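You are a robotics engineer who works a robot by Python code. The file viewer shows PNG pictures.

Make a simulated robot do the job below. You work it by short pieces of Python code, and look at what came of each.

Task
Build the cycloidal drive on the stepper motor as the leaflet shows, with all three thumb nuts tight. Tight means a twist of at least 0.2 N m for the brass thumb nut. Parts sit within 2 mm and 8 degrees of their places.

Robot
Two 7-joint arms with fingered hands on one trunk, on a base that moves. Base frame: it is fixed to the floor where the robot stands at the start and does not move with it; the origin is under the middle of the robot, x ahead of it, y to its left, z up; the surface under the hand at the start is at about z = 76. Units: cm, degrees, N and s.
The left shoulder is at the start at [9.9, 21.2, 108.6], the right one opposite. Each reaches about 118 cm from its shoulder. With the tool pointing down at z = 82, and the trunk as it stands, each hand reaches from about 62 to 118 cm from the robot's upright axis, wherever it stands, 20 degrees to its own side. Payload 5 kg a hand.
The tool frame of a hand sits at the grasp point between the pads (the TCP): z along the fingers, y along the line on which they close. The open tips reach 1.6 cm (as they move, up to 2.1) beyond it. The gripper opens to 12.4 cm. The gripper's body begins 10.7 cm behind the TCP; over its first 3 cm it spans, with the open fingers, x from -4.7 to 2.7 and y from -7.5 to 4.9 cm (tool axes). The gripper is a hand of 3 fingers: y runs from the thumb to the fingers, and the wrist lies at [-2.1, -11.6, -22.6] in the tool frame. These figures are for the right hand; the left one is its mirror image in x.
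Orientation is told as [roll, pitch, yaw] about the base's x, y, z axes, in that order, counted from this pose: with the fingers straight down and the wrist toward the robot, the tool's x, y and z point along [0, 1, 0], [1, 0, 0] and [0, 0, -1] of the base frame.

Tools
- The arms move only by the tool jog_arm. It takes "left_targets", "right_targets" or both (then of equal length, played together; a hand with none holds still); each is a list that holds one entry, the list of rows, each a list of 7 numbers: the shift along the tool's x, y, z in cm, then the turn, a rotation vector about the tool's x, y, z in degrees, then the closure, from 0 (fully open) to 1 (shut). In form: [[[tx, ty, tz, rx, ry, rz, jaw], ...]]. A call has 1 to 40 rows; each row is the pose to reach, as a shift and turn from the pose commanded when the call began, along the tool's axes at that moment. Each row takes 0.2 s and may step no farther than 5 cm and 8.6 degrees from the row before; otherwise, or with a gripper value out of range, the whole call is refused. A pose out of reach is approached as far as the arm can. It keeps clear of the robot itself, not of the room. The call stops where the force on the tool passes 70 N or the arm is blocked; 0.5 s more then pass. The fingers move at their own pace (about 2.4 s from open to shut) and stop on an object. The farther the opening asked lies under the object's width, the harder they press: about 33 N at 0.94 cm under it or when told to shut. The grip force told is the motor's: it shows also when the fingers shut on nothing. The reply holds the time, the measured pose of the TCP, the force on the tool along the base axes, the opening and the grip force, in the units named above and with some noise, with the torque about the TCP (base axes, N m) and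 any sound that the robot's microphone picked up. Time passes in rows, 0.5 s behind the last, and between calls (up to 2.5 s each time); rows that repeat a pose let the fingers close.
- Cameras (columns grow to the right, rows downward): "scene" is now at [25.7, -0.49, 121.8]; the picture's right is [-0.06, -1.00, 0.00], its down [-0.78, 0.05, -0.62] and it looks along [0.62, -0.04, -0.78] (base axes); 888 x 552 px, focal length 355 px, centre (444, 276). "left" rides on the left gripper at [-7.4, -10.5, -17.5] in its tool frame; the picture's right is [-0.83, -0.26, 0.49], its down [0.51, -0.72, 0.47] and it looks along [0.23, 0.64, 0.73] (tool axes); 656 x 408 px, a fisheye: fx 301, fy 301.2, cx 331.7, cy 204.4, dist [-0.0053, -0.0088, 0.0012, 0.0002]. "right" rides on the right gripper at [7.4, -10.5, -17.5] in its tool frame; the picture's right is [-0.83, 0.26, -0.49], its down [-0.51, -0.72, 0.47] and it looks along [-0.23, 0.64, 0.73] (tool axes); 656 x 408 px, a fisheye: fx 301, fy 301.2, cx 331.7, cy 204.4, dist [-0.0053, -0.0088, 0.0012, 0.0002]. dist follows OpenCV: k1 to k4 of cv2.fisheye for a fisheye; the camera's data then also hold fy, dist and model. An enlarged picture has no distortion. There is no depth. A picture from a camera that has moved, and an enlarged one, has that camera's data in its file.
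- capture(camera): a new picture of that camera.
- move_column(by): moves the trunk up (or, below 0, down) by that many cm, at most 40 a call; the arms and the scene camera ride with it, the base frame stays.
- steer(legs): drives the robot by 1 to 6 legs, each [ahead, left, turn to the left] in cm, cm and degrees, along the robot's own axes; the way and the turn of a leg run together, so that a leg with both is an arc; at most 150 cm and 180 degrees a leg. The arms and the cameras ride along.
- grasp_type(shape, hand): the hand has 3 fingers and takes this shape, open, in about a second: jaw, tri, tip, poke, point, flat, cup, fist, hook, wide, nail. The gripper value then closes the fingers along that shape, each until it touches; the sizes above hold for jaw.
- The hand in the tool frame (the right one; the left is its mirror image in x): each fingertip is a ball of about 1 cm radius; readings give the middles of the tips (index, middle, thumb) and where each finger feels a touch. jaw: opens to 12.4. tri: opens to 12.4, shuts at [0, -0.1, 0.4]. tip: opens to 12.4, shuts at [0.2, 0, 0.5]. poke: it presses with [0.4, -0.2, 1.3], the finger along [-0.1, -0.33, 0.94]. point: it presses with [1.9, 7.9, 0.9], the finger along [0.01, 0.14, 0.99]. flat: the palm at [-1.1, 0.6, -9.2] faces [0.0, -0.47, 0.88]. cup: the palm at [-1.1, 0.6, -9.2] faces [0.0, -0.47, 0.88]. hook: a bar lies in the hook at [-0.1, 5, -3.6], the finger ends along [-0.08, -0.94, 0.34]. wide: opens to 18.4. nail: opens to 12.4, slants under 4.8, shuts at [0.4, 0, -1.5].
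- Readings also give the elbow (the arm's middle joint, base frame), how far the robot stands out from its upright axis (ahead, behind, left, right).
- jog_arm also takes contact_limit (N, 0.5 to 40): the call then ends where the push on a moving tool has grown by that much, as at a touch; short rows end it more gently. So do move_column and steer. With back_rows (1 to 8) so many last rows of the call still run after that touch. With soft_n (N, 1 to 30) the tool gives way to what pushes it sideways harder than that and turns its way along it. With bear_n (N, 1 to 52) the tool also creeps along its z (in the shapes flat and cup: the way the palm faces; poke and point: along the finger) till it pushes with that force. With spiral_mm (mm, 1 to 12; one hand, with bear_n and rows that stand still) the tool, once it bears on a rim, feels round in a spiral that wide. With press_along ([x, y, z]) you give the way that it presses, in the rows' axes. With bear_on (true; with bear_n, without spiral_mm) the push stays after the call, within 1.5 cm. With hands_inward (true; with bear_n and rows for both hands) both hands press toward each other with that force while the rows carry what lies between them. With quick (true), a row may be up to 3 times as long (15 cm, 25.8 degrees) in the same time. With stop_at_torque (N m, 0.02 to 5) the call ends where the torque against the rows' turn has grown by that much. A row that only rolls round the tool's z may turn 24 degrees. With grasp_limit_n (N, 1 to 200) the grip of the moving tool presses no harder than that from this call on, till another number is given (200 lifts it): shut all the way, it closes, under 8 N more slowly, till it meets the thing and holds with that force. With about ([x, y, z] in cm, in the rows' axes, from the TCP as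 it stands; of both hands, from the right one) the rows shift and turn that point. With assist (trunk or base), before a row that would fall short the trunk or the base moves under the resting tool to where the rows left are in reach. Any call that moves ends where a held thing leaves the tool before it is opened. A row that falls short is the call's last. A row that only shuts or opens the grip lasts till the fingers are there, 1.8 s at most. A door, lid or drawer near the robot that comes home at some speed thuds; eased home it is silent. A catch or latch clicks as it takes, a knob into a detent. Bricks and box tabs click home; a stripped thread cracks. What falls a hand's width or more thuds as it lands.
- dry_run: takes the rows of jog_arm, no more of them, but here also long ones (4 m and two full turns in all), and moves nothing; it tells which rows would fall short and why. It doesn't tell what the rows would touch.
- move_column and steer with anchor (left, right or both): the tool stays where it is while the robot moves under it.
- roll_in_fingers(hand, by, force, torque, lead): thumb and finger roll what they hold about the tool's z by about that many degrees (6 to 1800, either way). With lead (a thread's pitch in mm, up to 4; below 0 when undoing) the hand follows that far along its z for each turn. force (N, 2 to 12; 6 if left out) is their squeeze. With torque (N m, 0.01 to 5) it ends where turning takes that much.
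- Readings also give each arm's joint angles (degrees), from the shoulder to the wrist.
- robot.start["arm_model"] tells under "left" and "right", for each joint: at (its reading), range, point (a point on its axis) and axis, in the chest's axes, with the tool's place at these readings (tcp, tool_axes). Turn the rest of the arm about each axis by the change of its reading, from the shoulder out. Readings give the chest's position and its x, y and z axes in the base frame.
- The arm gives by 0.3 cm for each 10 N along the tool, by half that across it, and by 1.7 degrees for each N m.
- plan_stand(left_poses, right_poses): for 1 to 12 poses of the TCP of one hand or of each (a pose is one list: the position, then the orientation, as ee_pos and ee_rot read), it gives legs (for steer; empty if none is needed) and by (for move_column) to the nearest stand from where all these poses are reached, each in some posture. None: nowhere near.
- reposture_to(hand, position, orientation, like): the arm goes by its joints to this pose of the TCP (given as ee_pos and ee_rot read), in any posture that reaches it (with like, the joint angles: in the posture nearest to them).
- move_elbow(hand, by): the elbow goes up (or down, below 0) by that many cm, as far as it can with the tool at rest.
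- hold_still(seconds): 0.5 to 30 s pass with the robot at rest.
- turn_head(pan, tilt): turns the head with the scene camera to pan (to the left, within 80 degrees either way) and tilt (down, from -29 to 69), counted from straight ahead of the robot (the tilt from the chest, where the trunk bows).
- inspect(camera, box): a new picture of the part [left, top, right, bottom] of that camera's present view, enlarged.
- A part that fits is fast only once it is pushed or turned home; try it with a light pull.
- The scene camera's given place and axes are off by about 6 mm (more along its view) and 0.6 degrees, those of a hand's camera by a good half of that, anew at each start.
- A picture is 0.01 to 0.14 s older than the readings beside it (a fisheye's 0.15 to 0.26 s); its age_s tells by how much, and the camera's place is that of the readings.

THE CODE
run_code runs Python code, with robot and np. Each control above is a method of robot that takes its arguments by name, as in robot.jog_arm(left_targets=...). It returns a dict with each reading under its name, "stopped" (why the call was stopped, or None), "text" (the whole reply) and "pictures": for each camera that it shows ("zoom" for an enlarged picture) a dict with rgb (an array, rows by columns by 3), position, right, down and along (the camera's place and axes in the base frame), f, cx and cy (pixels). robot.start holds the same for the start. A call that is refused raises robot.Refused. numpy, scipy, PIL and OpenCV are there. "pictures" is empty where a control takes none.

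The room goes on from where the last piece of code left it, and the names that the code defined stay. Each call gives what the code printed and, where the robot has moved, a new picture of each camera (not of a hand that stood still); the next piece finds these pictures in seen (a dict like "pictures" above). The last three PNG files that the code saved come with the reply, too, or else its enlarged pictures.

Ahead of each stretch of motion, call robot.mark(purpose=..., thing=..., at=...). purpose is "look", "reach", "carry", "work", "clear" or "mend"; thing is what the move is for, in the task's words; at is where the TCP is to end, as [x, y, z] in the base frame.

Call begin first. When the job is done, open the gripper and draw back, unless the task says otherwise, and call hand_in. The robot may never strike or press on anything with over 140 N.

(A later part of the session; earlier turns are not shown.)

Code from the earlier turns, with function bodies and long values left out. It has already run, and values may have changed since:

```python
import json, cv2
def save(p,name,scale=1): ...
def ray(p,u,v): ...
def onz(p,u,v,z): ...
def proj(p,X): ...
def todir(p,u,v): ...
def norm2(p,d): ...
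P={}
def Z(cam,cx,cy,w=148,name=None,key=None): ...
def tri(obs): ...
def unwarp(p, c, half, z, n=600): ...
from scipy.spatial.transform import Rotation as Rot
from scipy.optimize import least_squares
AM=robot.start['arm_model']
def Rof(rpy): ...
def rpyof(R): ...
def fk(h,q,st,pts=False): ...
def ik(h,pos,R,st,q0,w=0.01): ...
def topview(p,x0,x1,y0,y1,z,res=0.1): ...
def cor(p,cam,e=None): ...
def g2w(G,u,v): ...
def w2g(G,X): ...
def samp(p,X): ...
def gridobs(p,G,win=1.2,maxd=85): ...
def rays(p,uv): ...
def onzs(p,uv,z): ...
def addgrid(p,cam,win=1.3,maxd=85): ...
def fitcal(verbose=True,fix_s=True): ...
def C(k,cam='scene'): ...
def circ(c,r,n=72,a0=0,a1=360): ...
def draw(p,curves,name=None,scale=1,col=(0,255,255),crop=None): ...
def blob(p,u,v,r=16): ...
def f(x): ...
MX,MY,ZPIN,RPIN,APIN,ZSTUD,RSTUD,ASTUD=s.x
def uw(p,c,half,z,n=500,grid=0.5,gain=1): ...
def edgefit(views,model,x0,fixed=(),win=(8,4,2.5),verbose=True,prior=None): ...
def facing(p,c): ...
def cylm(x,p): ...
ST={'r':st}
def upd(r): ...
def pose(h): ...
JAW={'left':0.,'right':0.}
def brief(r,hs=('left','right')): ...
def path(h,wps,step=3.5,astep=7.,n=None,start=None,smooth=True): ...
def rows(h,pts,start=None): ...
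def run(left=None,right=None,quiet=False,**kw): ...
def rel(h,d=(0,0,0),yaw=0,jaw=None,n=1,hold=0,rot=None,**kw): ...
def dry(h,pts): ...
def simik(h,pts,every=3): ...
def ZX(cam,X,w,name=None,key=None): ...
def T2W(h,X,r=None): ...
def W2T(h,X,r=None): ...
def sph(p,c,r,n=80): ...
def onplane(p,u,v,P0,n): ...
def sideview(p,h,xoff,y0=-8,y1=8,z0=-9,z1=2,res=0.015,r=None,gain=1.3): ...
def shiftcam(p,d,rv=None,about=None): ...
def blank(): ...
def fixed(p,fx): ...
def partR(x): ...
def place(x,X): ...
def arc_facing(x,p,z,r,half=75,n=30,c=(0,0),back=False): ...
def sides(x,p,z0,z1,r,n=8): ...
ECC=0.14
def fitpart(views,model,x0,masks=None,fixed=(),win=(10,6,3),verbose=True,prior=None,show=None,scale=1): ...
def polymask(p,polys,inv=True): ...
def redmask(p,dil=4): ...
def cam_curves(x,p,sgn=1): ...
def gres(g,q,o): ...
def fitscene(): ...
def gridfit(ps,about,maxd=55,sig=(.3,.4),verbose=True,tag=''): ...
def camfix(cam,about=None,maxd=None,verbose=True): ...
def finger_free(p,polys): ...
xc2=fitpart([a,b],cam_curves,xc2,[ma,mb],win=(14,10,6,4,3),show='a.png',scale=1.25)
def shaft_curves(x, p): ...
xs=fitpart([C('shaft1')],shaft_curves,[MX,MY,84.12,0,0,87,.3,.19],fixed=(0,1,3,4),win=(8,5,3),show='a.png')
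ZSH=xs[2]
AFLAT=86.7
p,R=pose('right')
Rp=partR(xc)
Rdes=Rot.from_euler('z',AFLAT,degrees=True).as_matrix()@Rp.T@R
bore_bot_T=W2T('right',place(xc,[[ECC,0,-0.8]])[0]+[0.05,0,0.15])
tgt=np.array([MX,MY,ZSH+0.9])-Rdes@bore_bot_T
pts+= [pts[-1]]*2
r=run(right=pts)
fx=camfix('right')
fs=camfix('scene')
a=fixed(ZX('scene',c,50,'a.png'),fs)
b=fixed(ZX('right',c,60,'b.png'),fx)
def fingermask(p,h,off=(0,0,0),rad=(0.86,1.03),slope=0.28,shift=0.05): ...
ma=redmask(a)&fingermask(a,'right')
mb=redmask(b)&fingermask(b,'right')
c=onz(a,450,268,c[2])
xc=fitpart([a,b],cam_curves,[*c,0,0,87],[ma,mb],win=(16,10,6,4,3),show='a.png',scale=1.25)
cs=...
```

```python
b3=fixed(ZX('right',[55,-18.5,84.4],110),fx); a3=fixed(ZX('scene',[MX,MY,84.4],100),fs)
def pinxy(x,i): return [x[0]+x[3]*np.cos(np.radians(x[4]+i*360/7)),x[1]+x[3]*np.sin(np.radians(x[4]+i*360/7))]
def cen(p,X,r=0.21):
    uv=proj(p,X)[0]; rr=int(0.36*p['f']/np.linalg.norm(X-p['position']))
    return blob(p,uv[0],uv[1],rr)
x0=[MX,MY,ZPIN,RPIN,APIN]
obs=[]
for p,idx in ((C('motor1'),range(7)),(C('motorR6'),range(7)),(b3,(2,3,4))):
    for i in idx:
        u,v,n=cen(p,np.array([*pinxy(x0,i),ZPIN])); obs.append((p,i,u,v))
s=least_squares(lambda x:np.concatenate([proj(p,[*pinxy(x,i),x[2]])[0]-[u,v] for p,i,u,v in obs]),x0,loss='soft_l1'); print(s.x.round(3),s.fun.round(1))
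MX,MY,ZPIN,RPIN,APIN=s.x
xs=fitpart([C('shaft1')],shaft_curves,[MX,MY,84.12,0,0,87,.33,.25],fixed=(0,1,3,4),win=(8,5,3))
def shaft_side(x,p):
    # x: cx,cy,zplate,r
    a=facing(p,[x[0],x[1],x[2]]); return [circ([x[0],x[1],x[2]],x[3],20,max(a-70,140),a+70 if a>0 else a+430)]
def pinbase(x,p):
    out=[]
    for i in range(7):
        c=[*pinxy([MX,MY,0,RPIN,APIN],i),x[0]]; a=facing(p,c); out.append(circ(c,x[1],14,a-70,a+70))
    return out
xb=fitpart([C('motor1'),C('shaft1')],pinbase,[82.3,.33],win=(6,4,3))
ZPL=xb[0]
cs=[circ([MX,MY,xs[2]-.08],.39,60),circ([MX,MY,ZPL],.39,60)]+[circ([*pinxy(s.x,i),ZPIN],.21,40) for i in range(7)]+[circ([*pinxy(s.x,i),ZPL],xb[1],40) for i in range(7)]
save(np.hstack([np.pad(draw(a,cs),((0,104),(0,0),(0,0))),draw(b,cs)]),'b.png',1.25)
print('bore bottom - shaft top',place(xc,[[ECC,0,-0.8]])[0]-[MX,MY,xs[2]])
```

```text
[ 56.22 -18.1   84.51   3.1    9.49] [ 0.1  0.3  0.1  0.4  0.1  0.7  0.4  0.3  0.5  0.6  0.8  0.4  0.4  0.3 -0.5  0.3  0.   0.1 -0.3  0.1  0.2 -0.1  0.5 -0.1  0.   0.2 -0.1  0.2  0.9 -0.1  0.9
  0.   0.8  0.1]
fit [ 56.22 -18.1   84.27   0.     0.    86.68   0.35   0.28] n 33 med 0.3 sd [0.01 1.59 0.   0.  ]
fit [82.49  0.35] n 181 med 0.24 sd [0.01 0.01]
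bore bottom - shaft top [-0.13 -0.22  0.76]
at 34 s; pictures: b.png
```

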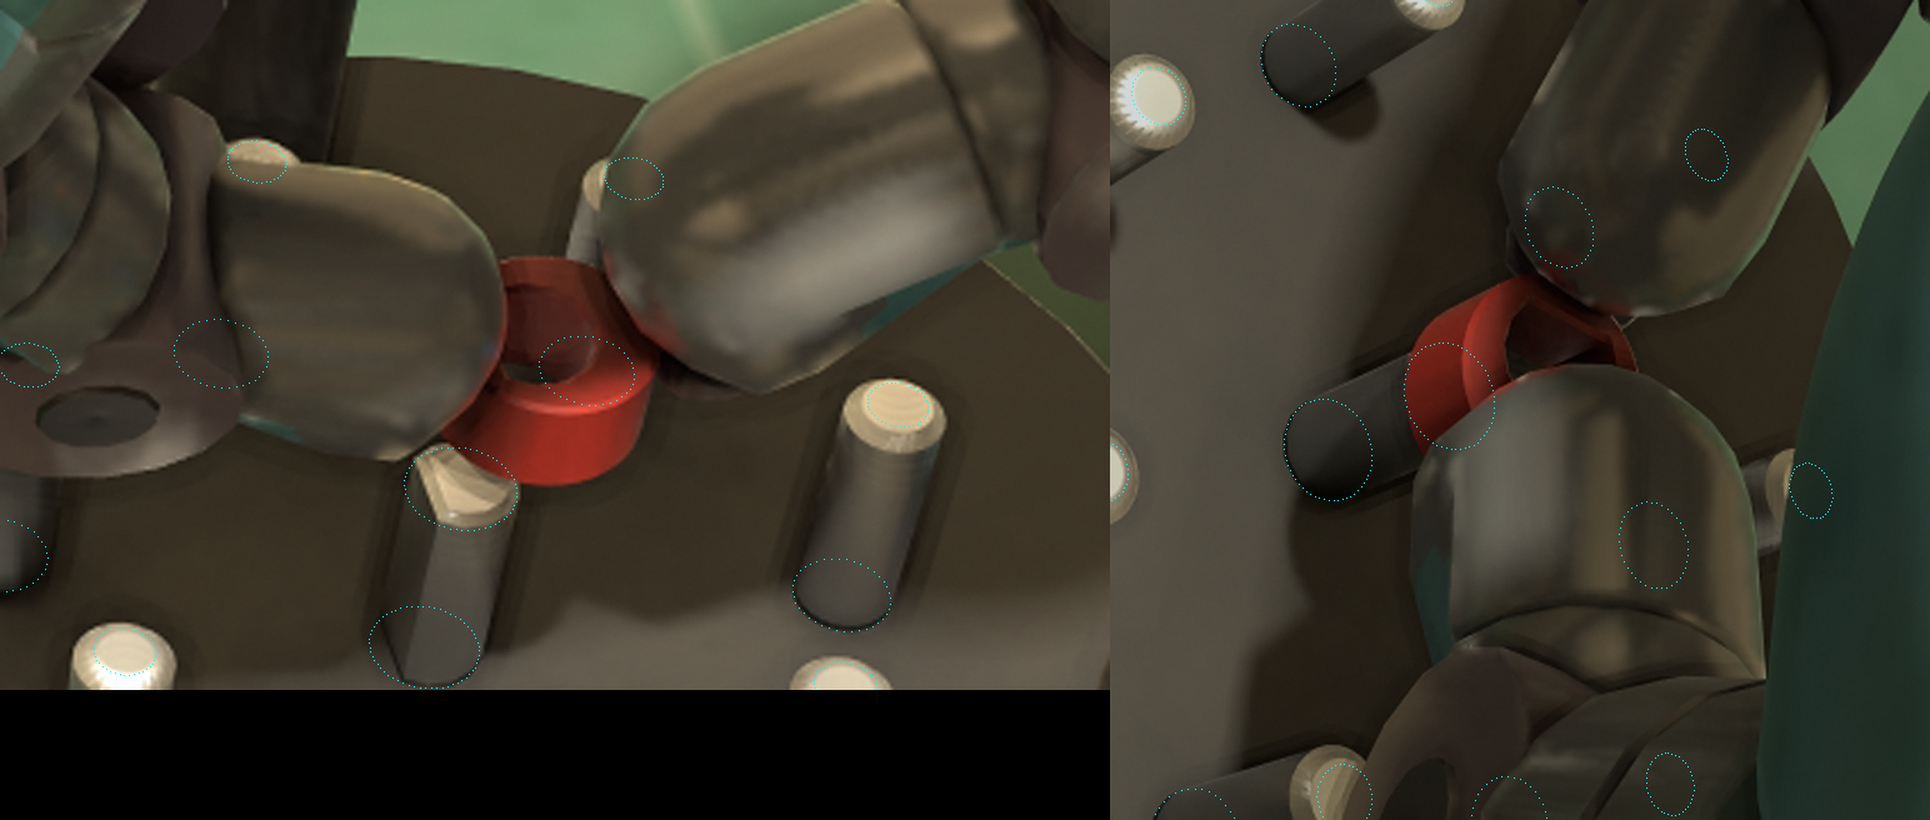

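```python
ZSH=84.25; ZSTUD+=0.1
def servo(h,xn,xd,n=3,hold=2,tilt=True,**kw):
    p,R=pose(h); dR=partR(xd)@partR(xn).T
    if not tilt: dR=Rot.from_euler('z',xd[5]-xn[5],degrees=True).as_matrix()
    p2=np.array(xd[:3])+dR@(p-np.array(xn[:3])); R2=dR@R
    pts=path(h,[(p2,R2)],n=n); pts+=[pts[-1]]*hold
    return run(**{h:pts},**kw)
def carried(h,x,r0,r1=None):
    r1=r1 or ST['r']; dR=Rof(r1[h+'_ee_rot'])@Rof(r0[h+'_ee_rot']).T
    c=np.array(r1[h+'_ee_pos'])+dR@(np.array(x[:3])-np.array(r0[h+'_ee_pos'])); Rp=dR@partR(x)
    z=Rp[:,2]; ax=np.cross([0,0,1],z); rv=ax/(np.linalg.norm(ax)+1e-12)*np.arccos(np.clip(z[2],-1,1))
    M=Rot.from_rotvec(rv).as_matrix().T@Rp; yaw=np.degrees(np.arctan2(M[1,0],M[0,0])); yaw=x[5]+(yaw-x[5]+180)%360-180
    return np.r_[c,np.degrees(rv[:2]),yaw,x[6:]]
def look2(h,c,ws=50,wh=60):
    fx=camfix(h,verbose=False); fs=camfix('scene',verbose=False)
    return fixed(ZX('scene',c,ws),fs),fixed(ZX(h,c,wh),fx)
u=np.array([np.cos(np.radians(AFLAT)),np.sin(np.radians(AFLAT)),0])
RED=np.array([MX,MY,0])-ECC*u
r0=ST['r']
servo('right',xc,[RED[0],RED[1],ZSH+0.8+0.15,0,0,AFLAT])
xc=carried('right',xc,r0); a,b=look2('right',xc[:3]-[0,0,.4])
xc=fitpart([a,b],cam_curves,xc,[redmask(a)&fingermask(a,'right'),redmask(b)&fingermask(b,'right')],win=(10,6,4,3),show='a.png',scale=1.1)
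print('bore bottom - shaft top',place(xc,[[ECC,0,-0.8]])[0]-[MX,MY,ZSH])
```

```text
t 34.7 stopped: None
right pos [56.79, -18.17, 84.39] rot [-8.0, 2.2, 80.5] F [0.8, 0.2, 0.6] T [0.0, 0.01, -0.02] w 0.56 g 5.0
   tips [[0.62, 1.22, -1.45], [-1.18, -0.27, -6.92], [0.34, -1.67, -1.54]] q [-20.9, 113.9, 50.7, 131.0, 102.8, -40.3, -28.2] elbow [29.77, -63.73, 118.45]
   left_mean force : [-0.12, 0.31, -0.3]
   right_mean force : [0.07, 0.01, -0.33]
   right_touch : [[0.54, 0.51, -0.7], None, [0.43, -0.92, -0.59]]
   right joints allow a turn about the tool's z of : [50.0, -180.0]
fit [ 56.14 -18.22  85.27  -0.01  -0.46  86.24] n 158 med 0.43 sd [0.   0.   0.   0.38 0.27 0.81]
bore bottom - shaft top [-0.06  0.02  0.22]
at 35 s; pictures: scene, right, a.png
```

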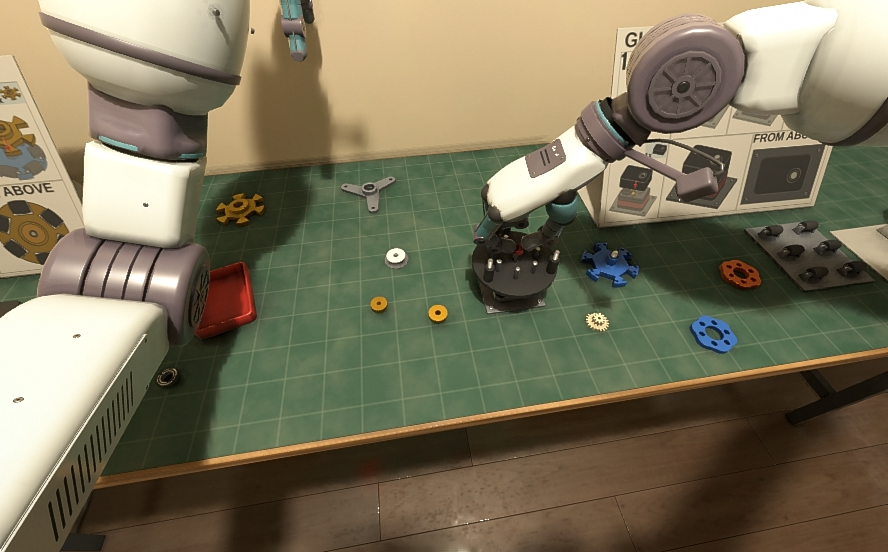

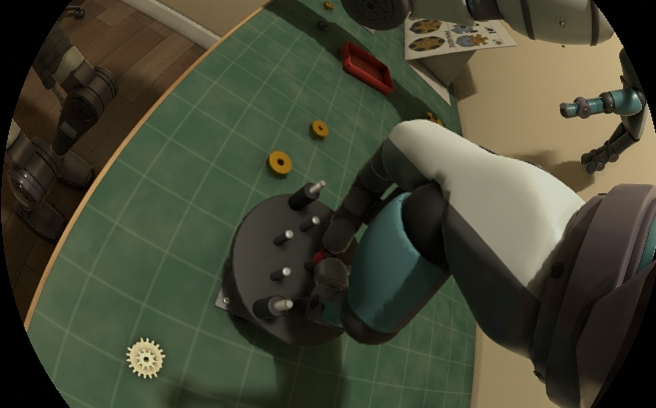

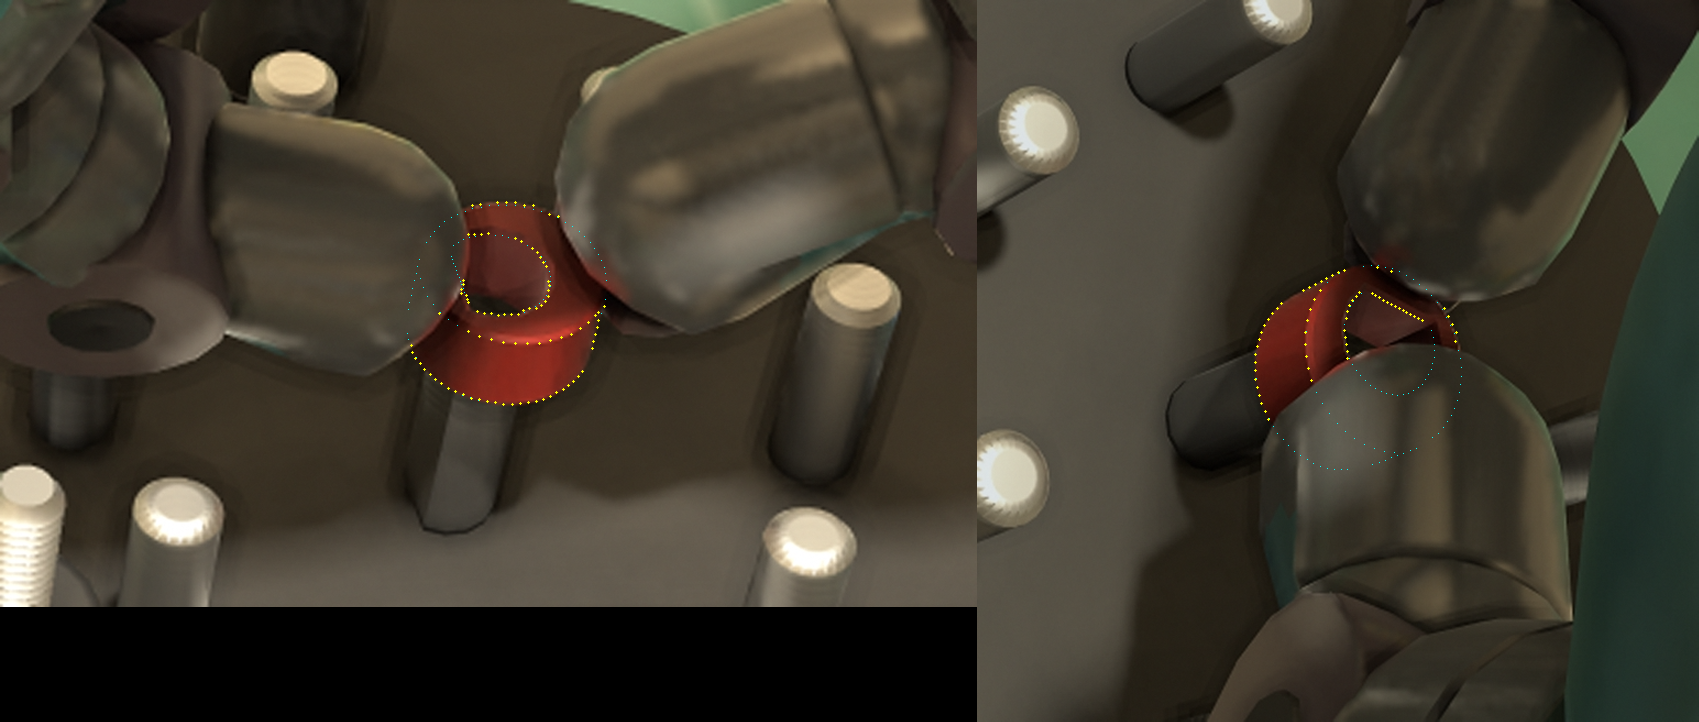

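```python
def descend(h,d,depth,step=0.1,limit=2,first=None,hold=0,**kw):
    p,R=pose(h); d=np.r_[d[:2],0]
    zs=list(first or [])+list(np.arange((first[-1] if first else 0)+step,depth+1e-6,step))
    pts=[(p+d+[0,0,-z],R,JAW[h]) for z in zs]; pts+=[pts[-1]]*hold
    return run(**{h:pts[:40]},contact_limit=limit,**kw)
r0=ST['r']
descend('right',[0.06,-0.02],1.3,0.1,2)
xc=carried('right',xc,r0); a,b=look2('right',xc[:3]-[0,0,.4])
xc=fitpart([a,b],cam_curves,xc,[redmask(a)&fingermask(a,'right'),redmask(b)&fingermask(b,'right')],win=(10,6,4,3),show='a.png',scale=1.1)
print('bore bottom - shaft top',place(xc,[[ECC,0,-0.8]])[0]-[MX,MY,ZSH])
```

```text
t 37.1 stopped: stopped in row 10 (right hand): the force on the tool changed by as much as was asked; the commanded pose now lies on the row's line, as far along as the tool got
right pos [56.98, -18.36, 83.68] rot [-8.0, 2.2, 80.5] F [0.6, 1.7, 0.9] T [-0.02, -0.01, -0.01] w 0.54 g 3.4
   tips [[0.57, 1.11, -1.42], [-1.24, -0.58, -6.48], [0.34, -1.67, -1.54]] q [-21.4, 114.0, 50.2, 130.9, 102.2, -39.6, -28.3] elbow [29.45, -63.85, 118.43]
   right_touch : [[0.53, 0.43, -0.62], None, [0.62, -0.97, -0.56]]
   right joints allow a turn about the tool's z of : [50.0, -180.0]
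   stopped in row 10 (right hand) : the force on the tool changed by as much as was asked; the commanded pose now lies on the row's line, as far along as the tool got
fit [ 56.24 -18.41  84.53   9.96   3.27  93.11] n 82 med 0.85 sd [0.01 0.   0.01 0.71 0.35 1.72]
bore bottom - shaft top [-0.03 -0.03 -0.49]
at 37 s; pictures: scene, right, a.png
```

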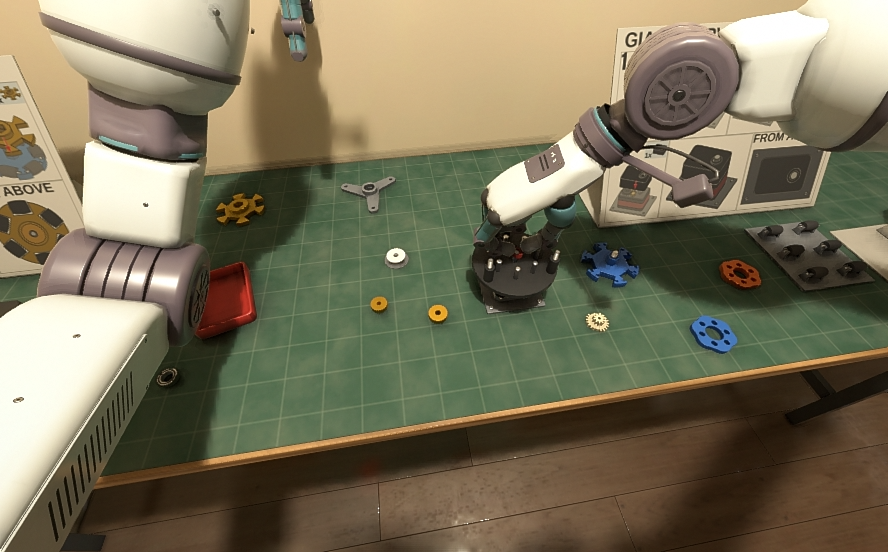

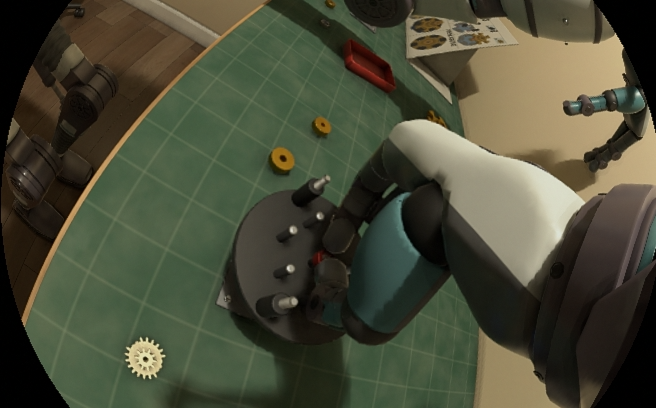

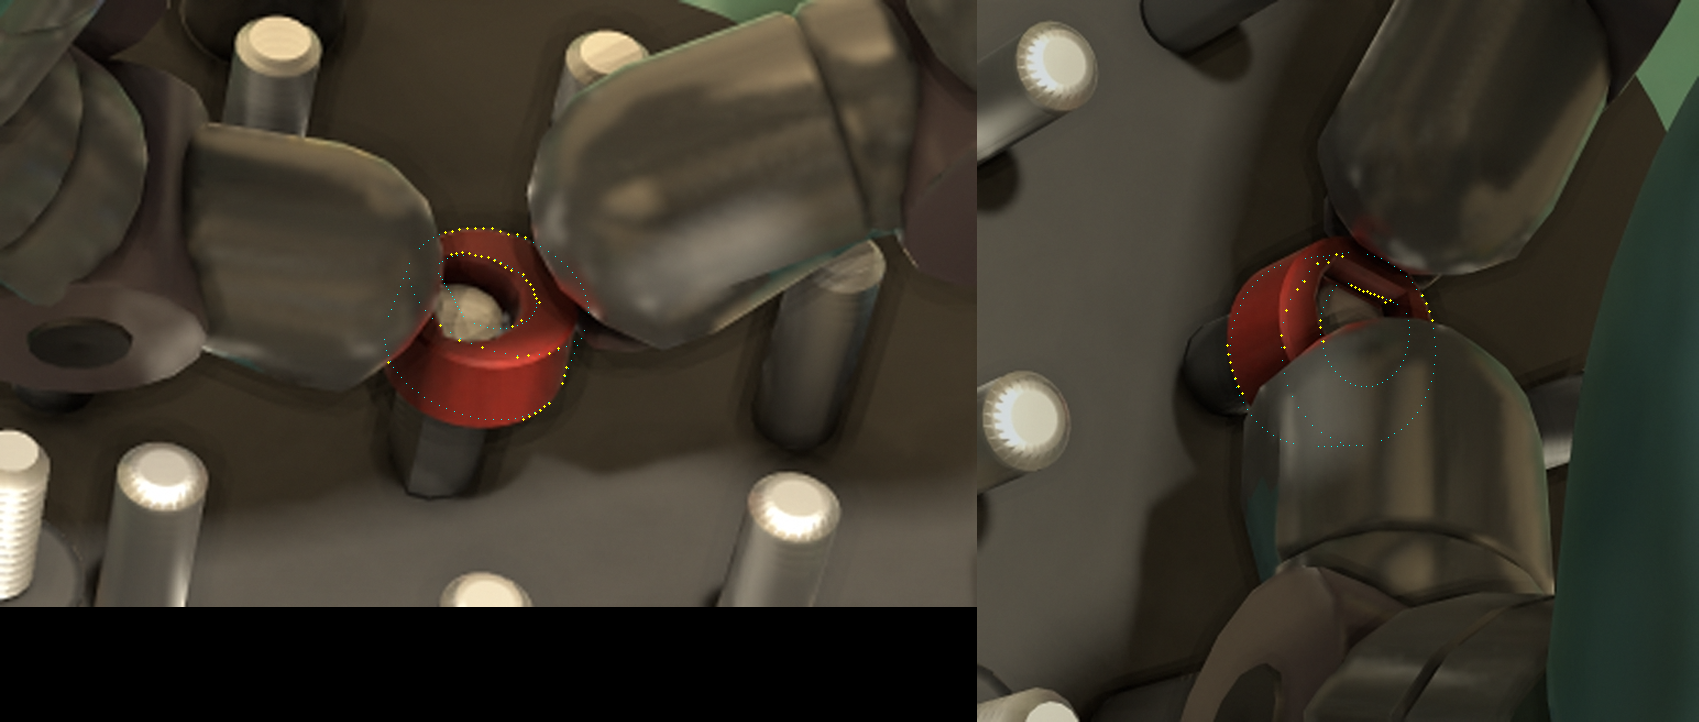

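```python
robot.mark(purpose='clear',thing='red cam',at=[56.8,-18.2,88.5])
p,R=pose('right'); d=np.array([-0.05,0.1,0])
r=run(right=[(p+d,R,0.84),(p+d,R,0.84),(p+d,R,0.84)])
a=ZX('scene',[MX,MY,83.5],70,'a.png')
```

```text
t 38.2 stopped: None
right pos [56.76, -18.24, 83.6] rot [-8.0, 2.2, 80.5] F [0.4, 1.0, 0.0] T [-0.04, -0.03, 0.01] w 1.75 g 0.0
   tips [[0.46, 1.95, -1.41], [-1.21, -0.53, -5.82], [0.29, -2.04, -1.61]] q [-21.3, 114.0, 50.2, 131.0, 102.0, -39.6, -28.1] elbow [29.7, -63.86, 118.38]
   left_mean force : [0.14, -0.05, -0.14]
   right_mean force : [0.07, 0.21, 0.08]
   right joints allow a turn about the tool's z of : [50.0, -180.0]
at 38 s; pictures: scene, right, a.png
```

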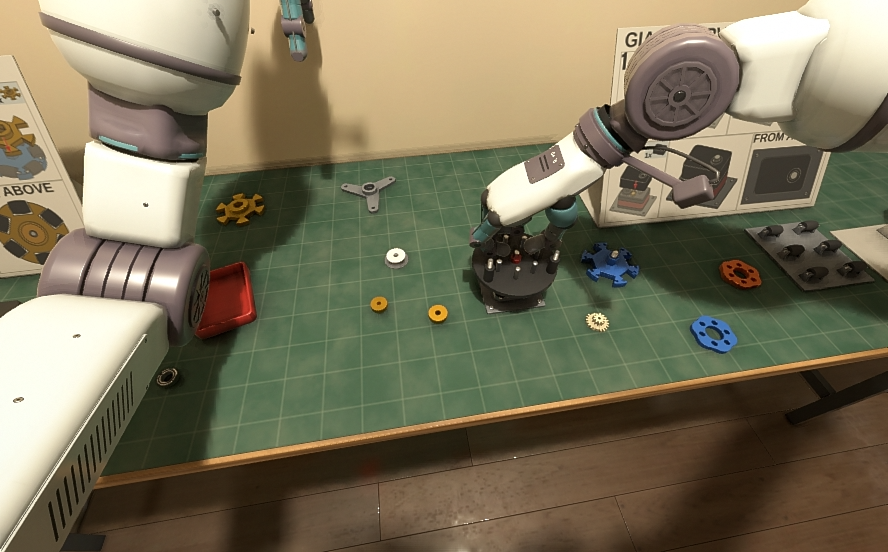

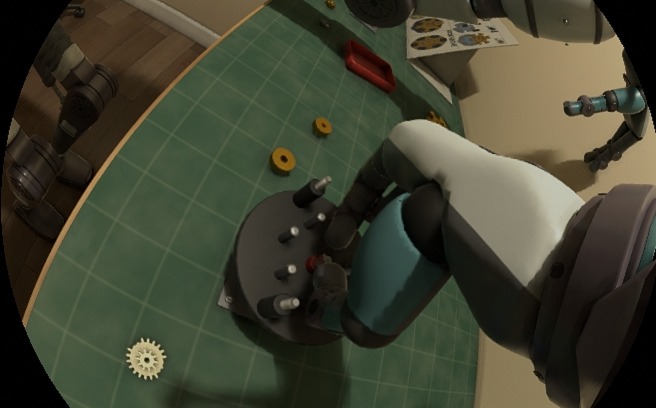

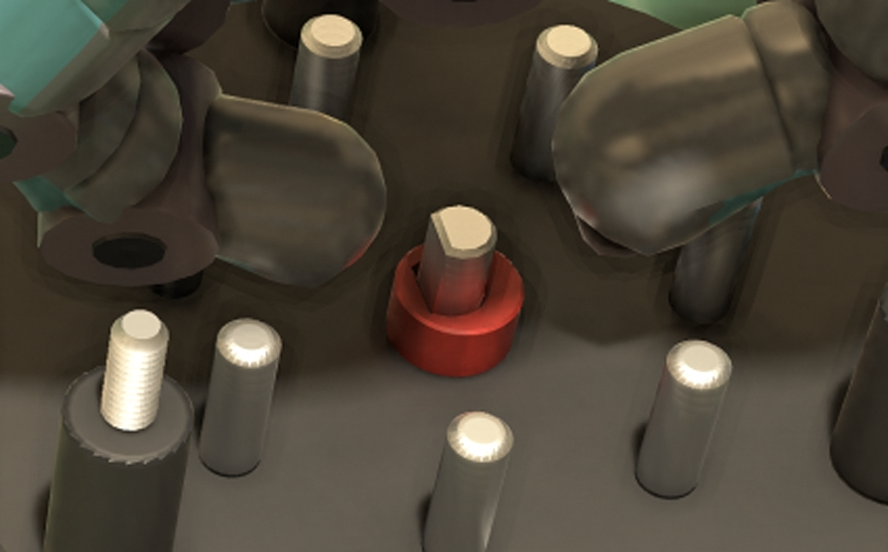

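```python
fs=camfix('scene',verbose=False); a=fixed(ZX('scene',[MX,MY,83.2],40),fs)
def cam_outer(x,p): return [place(x,c) for c in [arc_facing(x,p,-.045,.73,70,20),arc_facing(x,p,-.76,.715)]+sides(x,p,-.1,-.68,.73)]
x=fitpart([a],cam_outer,[RED[0],RED[1],ZPL+.8,0,0,87],fixed=(0,3,4,5),win=(10,6,3)); print('expected',RED,ZPL+.8)
# disc outline model
def disc_r(th,r0=2.70,r1=0.14,r2=0.012): return r0-r1*np.cos(6*th)-r2*np.cos(12*th)   # th from a root
def cyc(n=240,R=3.1,rp=0.42,e=0.14):
    t=np.linspace(0,2*np.pi,n,endpoint=False); z=R*np.exp(1j*t)-e*np.exp(7j*t); dz=1j*R*np.exp(1j*t)-7j*e*np.exp(7j*t)
    w=z-rp*(-1j*dz/np.abs(dz)); return np.stack([w.real,w.imag,0*t],1)
DISC=dict(rp=.42,e=.14,h=.8,rb=1.16,rh=.38,Rh=1.8)
def disc_curves(x,p,hole_ph=0,D=None,holes=True):
    D=D or DISC
    o=cyc(180,3.1,D['rp'],D['e']); d=partR(x).T@(p['position']-np.array(x[:3])); a=np.arctan2(d[1],d[0]); th=np.arctan2(o[:,1],o[:,0]); rel_=(th-a+np.pi)%(2*np.pi)-np.pi
    k=np.argsort(rel_); o=o[k]; rel_=rel_[k]
    near=o[np.abs(rel_)<1.15]; k2=np.argsort((rel_)%(2*np.pi)); far=o[k2][np.abs(rel_[k2])>1.9]
    cs=[far*[.995,.995,1]+[0,0,-.02],near+[0,0,-.04],near*[.997,.997,1]+[0,0,-D['h']+.03],circ([0,0,-.035],D['rb'],60)]
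    if holes: cs+=[circ([D['Rh']*np.cos(np.radians(hole_ph+60*i)),D['Rh']*np.sin(np.radians(hole_ph+60*i)),-.035],D['rh'],20) for i in range(6)]
    return [place(x,c) for c in cs]
def dm(x,p,ph=0): return disc_curves(x,p,ph,dict(rp=x[6],e=x[7],h=x[8],rb=x[9],rh=x[10],Rh=x[11]))
xbl=fitpart([C('blue1'),C('redblueR')],dm,[41.8,-43.43,76.89,0,0,23,.42,.14,.8,1.16,.38,1.8],fixed=(2,3,4),win=(12,8,4,3),show='a.png')
xor_=fitpart([C('orange1'),C('orangeR')],lambda x,p:dm(x,p,30),[50.3,-54.75,76.89,0,0,1,*xbl[6:]],fixed=(2,3,4),win=(12,8,4,3))
def bear_curves(x,p,ro=1.12,ri=0.76,h=0.8):
    cs=[arc_facing(x,p,-.02,ro-.015,80,30,back=True),arc_facing(x,p,-.04,ro,75,30),arc_facing(x,p,-h+.03,ro-.01,70,24),circ([0,0,-.035],ri,50)]+sides(x,p,-.1,-h+.1,ro)
    return [place(x,c) for c in cs]
c=onz(C('bear1'),1295-888,823-552,76.89)
xb1=fitpart([C('bear1')],lambda x,p:bear_curves(x,p,*x[6:]),[*c,0,0,0,1.12,.76,.8],fixed=(2,3,4,5),win=(8,5,3),show='b.png')
save(P['nutD_r'],'c.png')
```

```text
fit [ 56.21 -18.23  83.33   0.     0.    87.  ] n 66 med 0.59 sd [0. 0.]
expected [ 56.21 -18.24   0.  ] 83.29336492880779
Traceback (most recent call last):
  File "code42", line 20, in <module>
    xbl=fitpart([C('blue1'),C('redblueR')],dm,[41.8,-43.43,76.89,0,0,23,.42,.14,.8,1.16,.38,1.8],fixed=(2,3,4),win=(12,8,4,3),show='a.png')
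  File "code29", line 43, in fitpart
    s=least_squares(f,x[free],loss='cauchy',f_scale=max(0.8,w/4)); x[free]=s.x
  File "code29", line 40, in f
    for X,(e,n,ok) in zip(model(z,p),D): res.append((((proj(p,X)-e)*n).sum(1))[ok])
                                                       ~~~~~~~~~^~
ValueError: operands could not be broadcast together with shapes (70,2) (71,2)
at 38 s; pictures: 230_zoom.png, 231_zoom.png, 233_zoom.png
```

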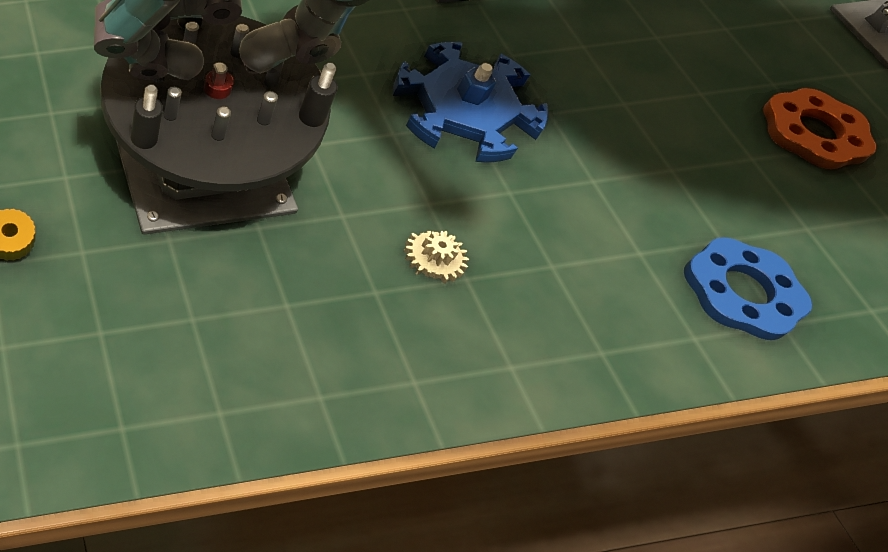

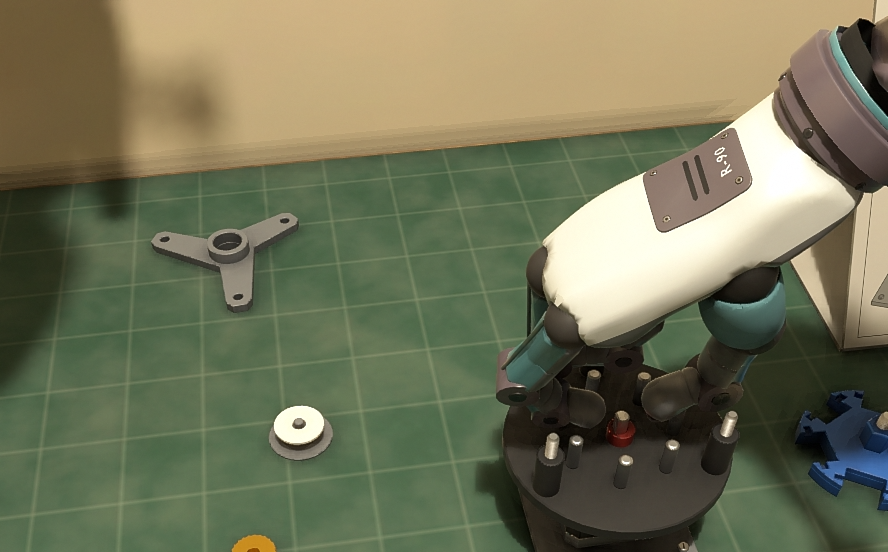

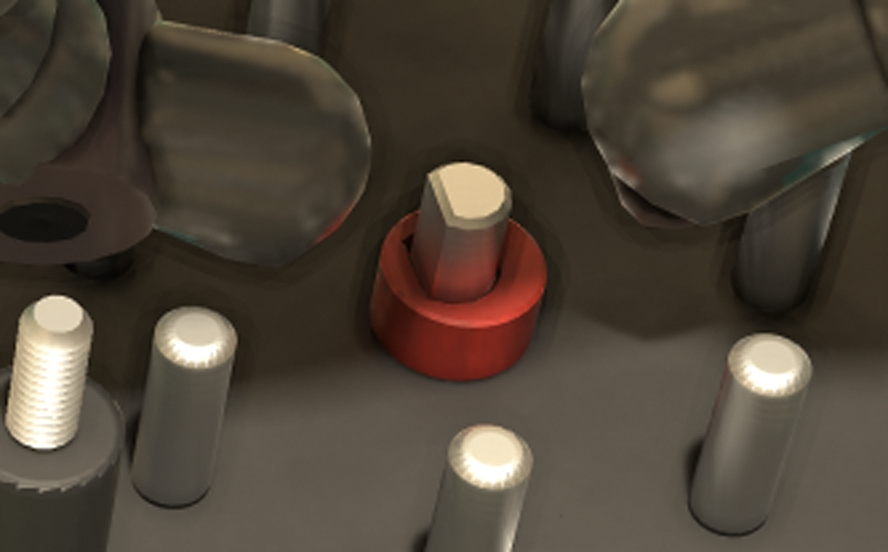

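```python
def cyct(t,rp,e,R=3.1):
    z=R*np.exp(1j*t)-e*np.exp(7j*t); dz=1j*R*np.exp(1j*t)-7j*e*np.exp(7j*t)
    w=z-rp*(-1j*dz/np.abs(dz)); return np.stack([w.real,w.imag,0*t],1)
def disc_curves(x,p,hole_ph=0,D=None,holes=True):
    D=D or DISC
    d=partR(x).T@(p['position']-np.array(x[:3])); a=np.round(np.arctan2(d[1],d[0]),1)
    near=cyct(a+np.linspace(-1.1,1.1,70),D['rp'],D['e']); far=cyct(a+np.pi+np.linspace(-1.25,1.25,70),D['rp'],D['e'])
    cs=[far*[.995,.995,1]+[0,0,-.02],near+[0,0,-.04],near*[.997,.997,1]+[0,0,-D['h']+.03],circ([0,0,-.035],D['rb'],60)]
    if holes: cs+=[circ([D['Rh']*np.cos(np.radians(hole_ph+60*i)),D['Rh']*np.sin(np.radians(hole_ph+60*i)),-.035],D['rh'],20) for i in range(6)]
    return [place(x,c) for c in cs]
xbl=fitpart([C('blue1'),C('redblueR')],dm,[41.8,-43.43,76.89,0,0,23,.42,.14,.8,1.16,.38,1.8],fixed=(2,3,4),win=(12,8,4,3),show='a.png')
xor_=fitpart([C('orange1'),C('orangeR')],lambda x,p:dm(x,p,30),[50.3,-54.75,76.89,0,0,1,*xbl[6:]],fixed=(2,3,4),win=(12,8,4,3))
def bear_curves(x,p,ro=1.12,ri=0.76,h=0.8):
    cs=[arc_facing(x,p,-.02,ro-.015,80,30,back=True),arc_facing(x,p,-.04,ro,75,30),arc_facing(x,p,-h+.03,ro-.01,70,24),circ([0,0,-.035],ri,50)]+sides(x,p,-.1,-h+.1,ro)
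    return [place(x,c) for c in cs]
c=onz(C('bear1'),1295-888,823-552,76.89)
xb1=fitpart([C('bear1')],lambda x,p:bear_curves(x,p,*x[6:]),[*c,0,0,0,1.12,.76,.8],fixed=(2,3,4,5),win=(8,5,3),show='b.png')
save(P['nutD_r'],'c.png')
```

```text
fit [ 41.8  -43.43  76.89   0.     0.    22.45   0.39   0.15   0.82   1.17   0.38   1.8 ] n 780 med 0.44 sd [0.   0.   0.07 0.   0.   0.   0.   0.   0.  ]
fit [ 50.29 -54.77  76.89   0.     0.     0.99   0.38   0.15   0.77   1.17   0.38   1.8 ] n 780 med 0.4 sd [0.   0.   0.09 0.   0.   0.   0.   0.   0.  ]
fit [51.52 30.34 76.89  0.    0.    0.    1.15  0.75  0.8 ] n 148 med 0.24 sd [0. 0. 0. 0. 0.]
at 38 s; pictures: a.png, b.png, c.png
```

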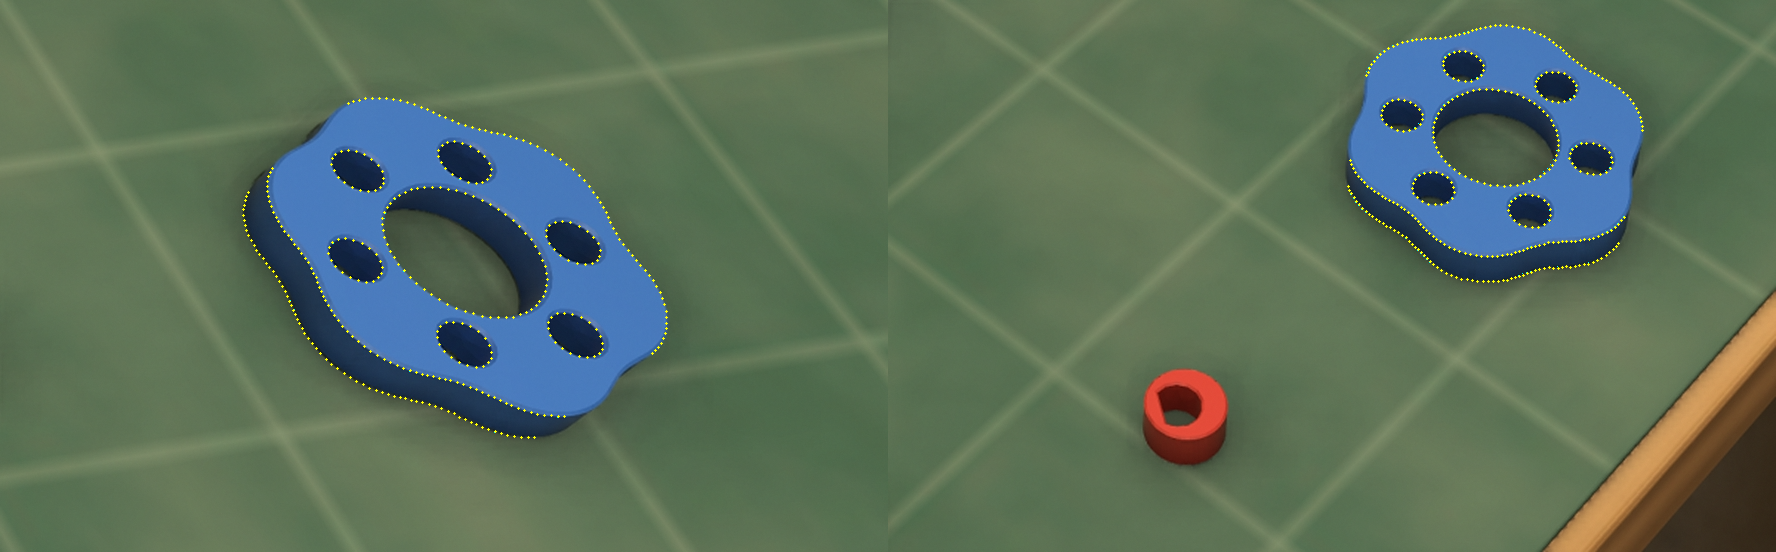

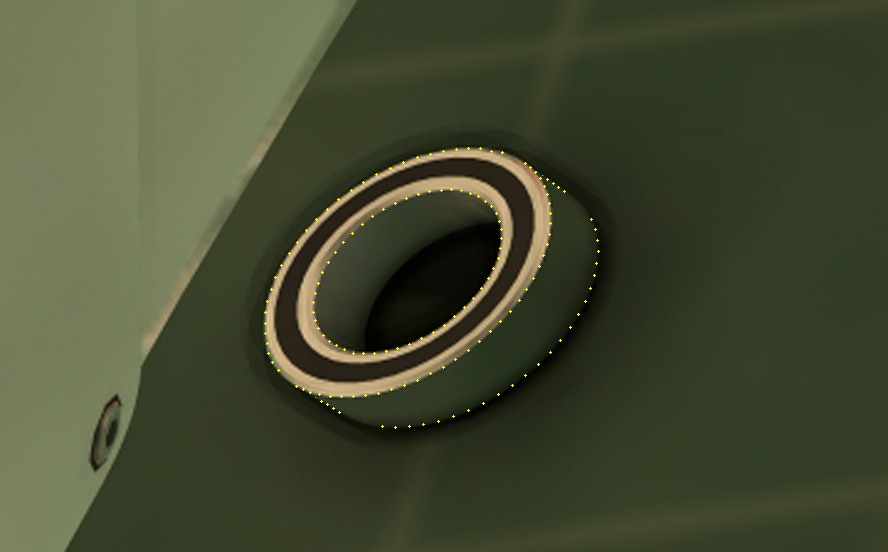

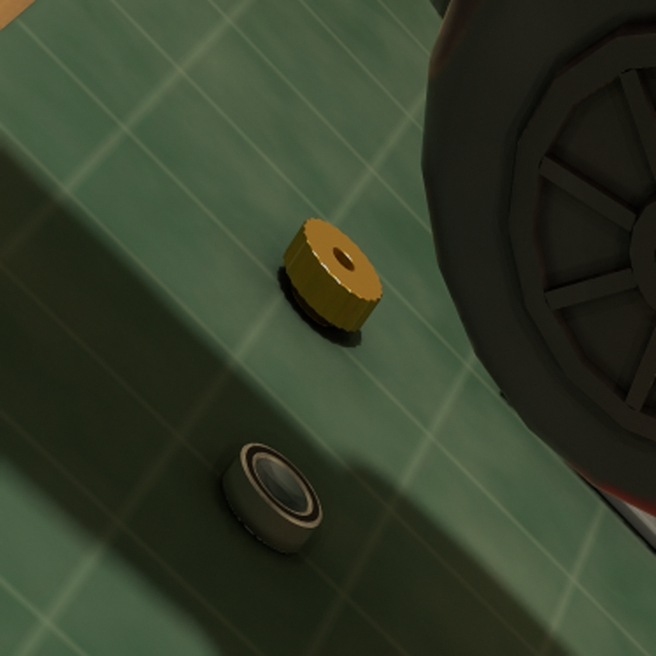

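```python
ECC=0.15; RED=np.array([MX,MY,0])-ECC*u; DISC=dict(rp=.385,e=.15,h=.8,rb=1.17,rh=.38,Rh=1.8)
print('nutD',onz(P['nutD_r'],343,259,77.4))
s_=ST['r']; ql=np.array(s_['left_joint angles'])
for yaw in (-60,-75,-90):
    for z in (76,84):
        q,e=ik('left',np.array([51.5,30.3,z]),Rof([0,0,yaw]),s_,[-15,90,-50,135,-95,-55,25]); print(yaw,z,q.round(0),round(e,2),fk('left',q,s_,True)[2][3])
q,e=ik('left',np.array([MX,MY,84]),Rof([0,0,-93]),s_,[0,110,-50,110,-95,-55,25]); print('motor',q.round(0),round(e,2),fk('left',q,s_,True)[2][3])
qg,e=ik('left',np.array([51.5,30.3,86]),Rof([0,0,-75]),s_,[0,95,-50,135,-95,-55,25]); print(qg)
for t in np.linspace(0,1,11):
    p,R,js=fk('left',ql+(qg-ql)*t,s_,True); print(round(t,1),p,rpyof(R).round(0),'idx',p+R@[0,9,1.5],'elbow',js[3])
```

```text
nutD [50.46 40.78 77.4 ]
-60 76 [ 10. 127.  -9. 132. -20.   8. 102.] 0.0 [ 25.71  59.65 132.52]
-60 84 [ 23. 131. -12. 134. -17.  16. 106.] 0.0 [ 20.65  57.71 137.76]
-75 76 [  7. 125.  -4. 128. -24.  21.  95.] 0.0 [ 26.16  60.62 130.55]
-75 84 [ 20. 128.  -7. 130. -20.  28.  98.] 0.0 [ 21.61  59.21 135.38]
-90 76 [  3. 125.   1. 124. -24.  32.  85.] 0.0 [ 27.94  60.39 129.56]
-90 84 [ 15. 127.  -2. 126. -21.  38.  88.] 0.0 [ 23.66  59.42 134.09]
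motor [-58. 147.  90. 120. -89.  47. 172.] 5.69 [ 51.91  44.25 105.69]
[ 22.4  128.9   -7.95 129.8  -18.9   29.65  98.01]
0.0 [ 86.44   6.13 103.56] [0. 0. 0.] idx [ 95.44   6.13 102.04] elbow [54.34 25.71 90.97]
0.1 [91.59 19.77 98.47] [ -4. -11.  14.] idx [100.47  21.86  98.65] elbow [49.84 35.74 86.24]
0.2 [93.06 33.36 95.93] [ -6. -22.  24.] idx [101.25  36.81  97.98] elbow [43.34 45.11 83.77]
0.3 [91.67 44.6  96.28] [ -6. -35.  28.] idx [ 98.99  48.32 100.25] elbow [35.72 53.39 84.03]
0.4 [88.73 51.61 98.83] [ -2. -47.  24.] idx [ 95.36  54.43 104.44] elbow [27.98 60.19 87.18]
0.5 [ 85.36  53.5  101.88] [ 10. -56.   6.] idx [ 91.61  54.46 108.47] elbow [21.1  65.2  93.01]
0.6 [ 81.88  50.66 103.4 ] [ 26. -55. -20.] idx [ 87.99  49.19 110.02] elbow [ 15.96  68.2  100.98]
0.7 [ 77.65  44.71 101.93] [ 33. -46. -41.] idx [ 83.6   40.68 107.55] elbow [ 13.19  69.04 110.3 ]
0.8 [71.53 37.96 97.38] [ 29. -32. -54.] idx [ 76.98  31.65 101.08] elbow [ 13.09  67.68 119.99]
0.9 [62.72 32.66 91.23] [ 17. -16. -64.] idx [67.02 24.71 92.4 ] elbow [ 15.65  64.2  129.04]
1.0 [51.5 30.3 86. ] [  0.  -0. -75.] idx [53.83 21.61 84.5 ] elbow [ 20.48  58.74 136.49]
at 38 s; pictures: none, as the robot has not moved
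```

```python
def ik_el(h,pos,R,st,q0,ez):
    lo,hi=np.array(AM[h]['range']).T; q0=np.clip(np.array(q0,float),lo+.1,hi-.1)
    def f(q):
        p,Rt,js=fk(h,q,st,True)
        return np.r_[p-pos,Rot.from_matrix(Rt@R.T).as_rotvec()*30,0.1*(js[3][2]-ez),0.001*(q-q0)]
    s=least_squares(f,q0,bounds=(lo,hi)); return s.x,np.linalg.norm(s.fun[:6])
p,R=pose('left'); q=ql.copy()
for ez in (95,100,105,110,115,120,125):
    q,e=ik_el('left',p,R,s_,q,ez); print(ez,q.round(0),round(e,2),fk('left',q,s_,True)[2][3])
    if ez==120: q120=q.copy()
q=q120
pts=path('left',[([66,20,100],[0,0,-35]),([51.5,30.3,86],[0,0,-75]),([51.5,30.3,76],None),([52,28,88],None),([MX,MY,88],[0,0,-93]),([MX,MY,83.5],None)])
for i,(p,R,j) in enumerate(pts):
    q,e=ik('left',p,R,s_,q)
    if i%3==0 or i==len(pts)-1: print(i,p,q.round(0),round(e,2),'elbow',fk('left',q,s_,True)[2][3])
```

```text
95 [ 106.   16.  -35.   93.   32. -110.   37.] 0.0 [54.58 32.35 94.99]
100 [ 112.   23.  -47.   93.   43. -104.   45.] 0.0 [54.25 37.46 99.99]
105 [119.  28. -58.  93.  52. -98.  51.] 0.0 [ 53.57  40.81 104.99]
110 [126.  31. -69.  93.  59. -92.  56.] 0.0 [ 52.65  42.98 109.99]
115 [134.  33. -80.  93.  66. -85.  59.] 0.0 [ 51.54  44.19 114.99]
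120 [142.  33. -91.  93.  72. -78.  62.] 0.0 [ 50.26  44.53 119.99]
125 [ 150.   33. -103.   93.   77.  -71.   64.] 0.0 [ 48.8   44.   124.99]
0 [ 85.04   7.02 103.29] [142.  36. -91.  96.  72. -78.  60.] 0.0 elbow [ 49.32  46.23 119.65]
3 [ 76.48  12.86 101.81] [141.  49. -89. 111.  77. -72.  47.] 0.0 elbow [ 42.61  55.23 117.25]
6 [ 67.92  18.69 100.33] [140.  63. -87. 121.  86. -67.  30.] 0.0 elbow [ 34.15  62.18 114.53]
9 [60.8  23.69 94.98] [135.  75. -87. 127.  96. -61.   4.] 0.0 elbow [ 25.58  66.48 111.09]
12 [54.1  28.45 88.51] [129.  85. -90. 130. 108. -59. -27.] 0.0 elbow [ 17.86  68.52 108.99]
15 [51.5 30.3 79.6] [123.  87. -95. 129. 108. -53. -42.] 0.0 elbow [ 15.72  68.82 107.84]
18 [51.78 29.01 82.74] [125.  86. -93. 130. 109. -56. -39.] 0.0 elbow [ 16.59  68.71 108.19]
21 [52.46 22.92 88.  ] [129.  79. -90. 132. 109. -58. -29.] 0.0 elbow [ 22.26  67.56 109.16]
24 [53.42 12.5  88.  ] [130.  66. -91. 132. 103. -55. -18.] 0.0 elbow [ 32.83  63.34 109.83]
27 [54.37  2.08 88.  ] [130.  51. -91. 129.  98. -53.  -9.] 0.0 elbow [ 42.67  56.21 110.62]
30 [55.32 -8.34 88.  ] [130.  37. -92. 122.  96. -52.  -5.] 0.0 elbow [ 50.28  47.02 111.22]
33 [ 56.22 -18.1   87.34] [130.  24. -92. 114.  95. -51.  -4.] 0.0 elbow [ 54.99  37.47 111.01]
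35 [ 56.22 -18.1   83.5 ] [127.  24. -94. 114.  92. -49.  -4.] 0.0 elbow [ 55.09  37.4  108.97]
at 38 s; pictures: none, as the robot has not moved
```

```python
p,R=pose('right')
robot.mark(purpose='reach',thing='blue disc',at=[42.2,-43.5,79])
pts=path('right',[(p+[0,0,2],None),(p+[0,-0.5,5],None),([49,-31,88],[0,0,82.5],0.7),([42.2,-43.5,83],None,0.6),([42.2,-43.5,79],None,0.6)],step=3.2)
r=run(right=pts)
robot.mark(purpose='reach',thing='first bearing',at=[51.9,30.4,75.6])
r=upd(robot.move_elbow(hand='left',by=25)); brief(r,['left'])
r=upd(robot.grasp_type(shape='nail',hand='left')); JAW['left']=0
Rl=Rof([0,0,-80]); tg=np.array([51.52,30.34,0])+0.42*Rl[:,0]
pts=path('left',[([66,20,100],[0,0,-35],0.4),([tg[0],tg[1],86],Rl,0.74),([tg[0],tg[1],78],None,0.74)],step=4); pts+=[pts[-1]]*2
r=run(left=pts)
fx=camfix('left'); fr_=camfix('right')
b=fixed(ZX('left',[51.5,30.3,77.5],110,'a.png'),fx)
```

```text
t 41.7 stopped: None
right pos [42.38, -43.28, 79.15] rot [0.3, 0.1, 82.7] F [-0.5, -0.1, -0.3] T [0.0, -0.01, -0.02] w 4.91 g 0.0
   tips [[0.34, 3.58, -1.3], [-1.27, -0.47, -5.67], [0.24, -3.64, -1.47]] q [-16.7, 70.5, 52.3, 126.6, 112.3, -78.2, -64.1] elbow [0.81, -67.25, 98.56]
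   right joints allow a turn about the tool's z of : [60.0, -140.0]
t 44.0 stopped: None
left pos [86.51, 6.05, 103.51] rot [0.1, 0.1, -0.1] F [0.0, 0.1, 0.4] T [-0.02, 0.01, -0.01] w 12.36 g 0.0
   tips [[-0.87, 7.12, 0.42], [1.61, 7.26, 0.47], [0.03, -7.17, 0.27]] q [134.5, 32.8, -79.6, 93.1, 65.7, -85.6, 59.0] elbow [51.7, 44.31, 114.87]
t 48.9 stopped: None
left pos [52.0, 30.51, 77.99] rot [-0.2, -0.2, -80.1] F [0.1, 0.1, -0.8] T [0.02, -0.05, 0.02] w 3.23 g 0.1
   tips [[-0.43, 2.59, -1.47], [1.33, -0.43, -5.68], [-0.3, -2.7, -1.71]] q [103.9, 85.5, -78.3, 126.6, 109.7, -55.3, -48.8] elbow [17.01, 68.53, 106.83]
   left_mean force : [-0.14, -0.09, -0.45]
   right_mean force : [-0.17, 0.1, 0.26]
   left joints allow a turn about the tool's z of : [160.0, -60.0]
left fix [-0.21  0.34  0.22  0.07  0.07 -0.15] n 97 med 0.19 sd [0.   0.   0.   0.01 0.01 0.01]
right fix [-0.17 -0.03 -0.04 -0.15  0.04 -0.08] n 46 med 0.19 sd [0.01 0.01 0.01 0.01 0.04 0.01]
at 49 s; pictures: scene, right, left, a.png
```

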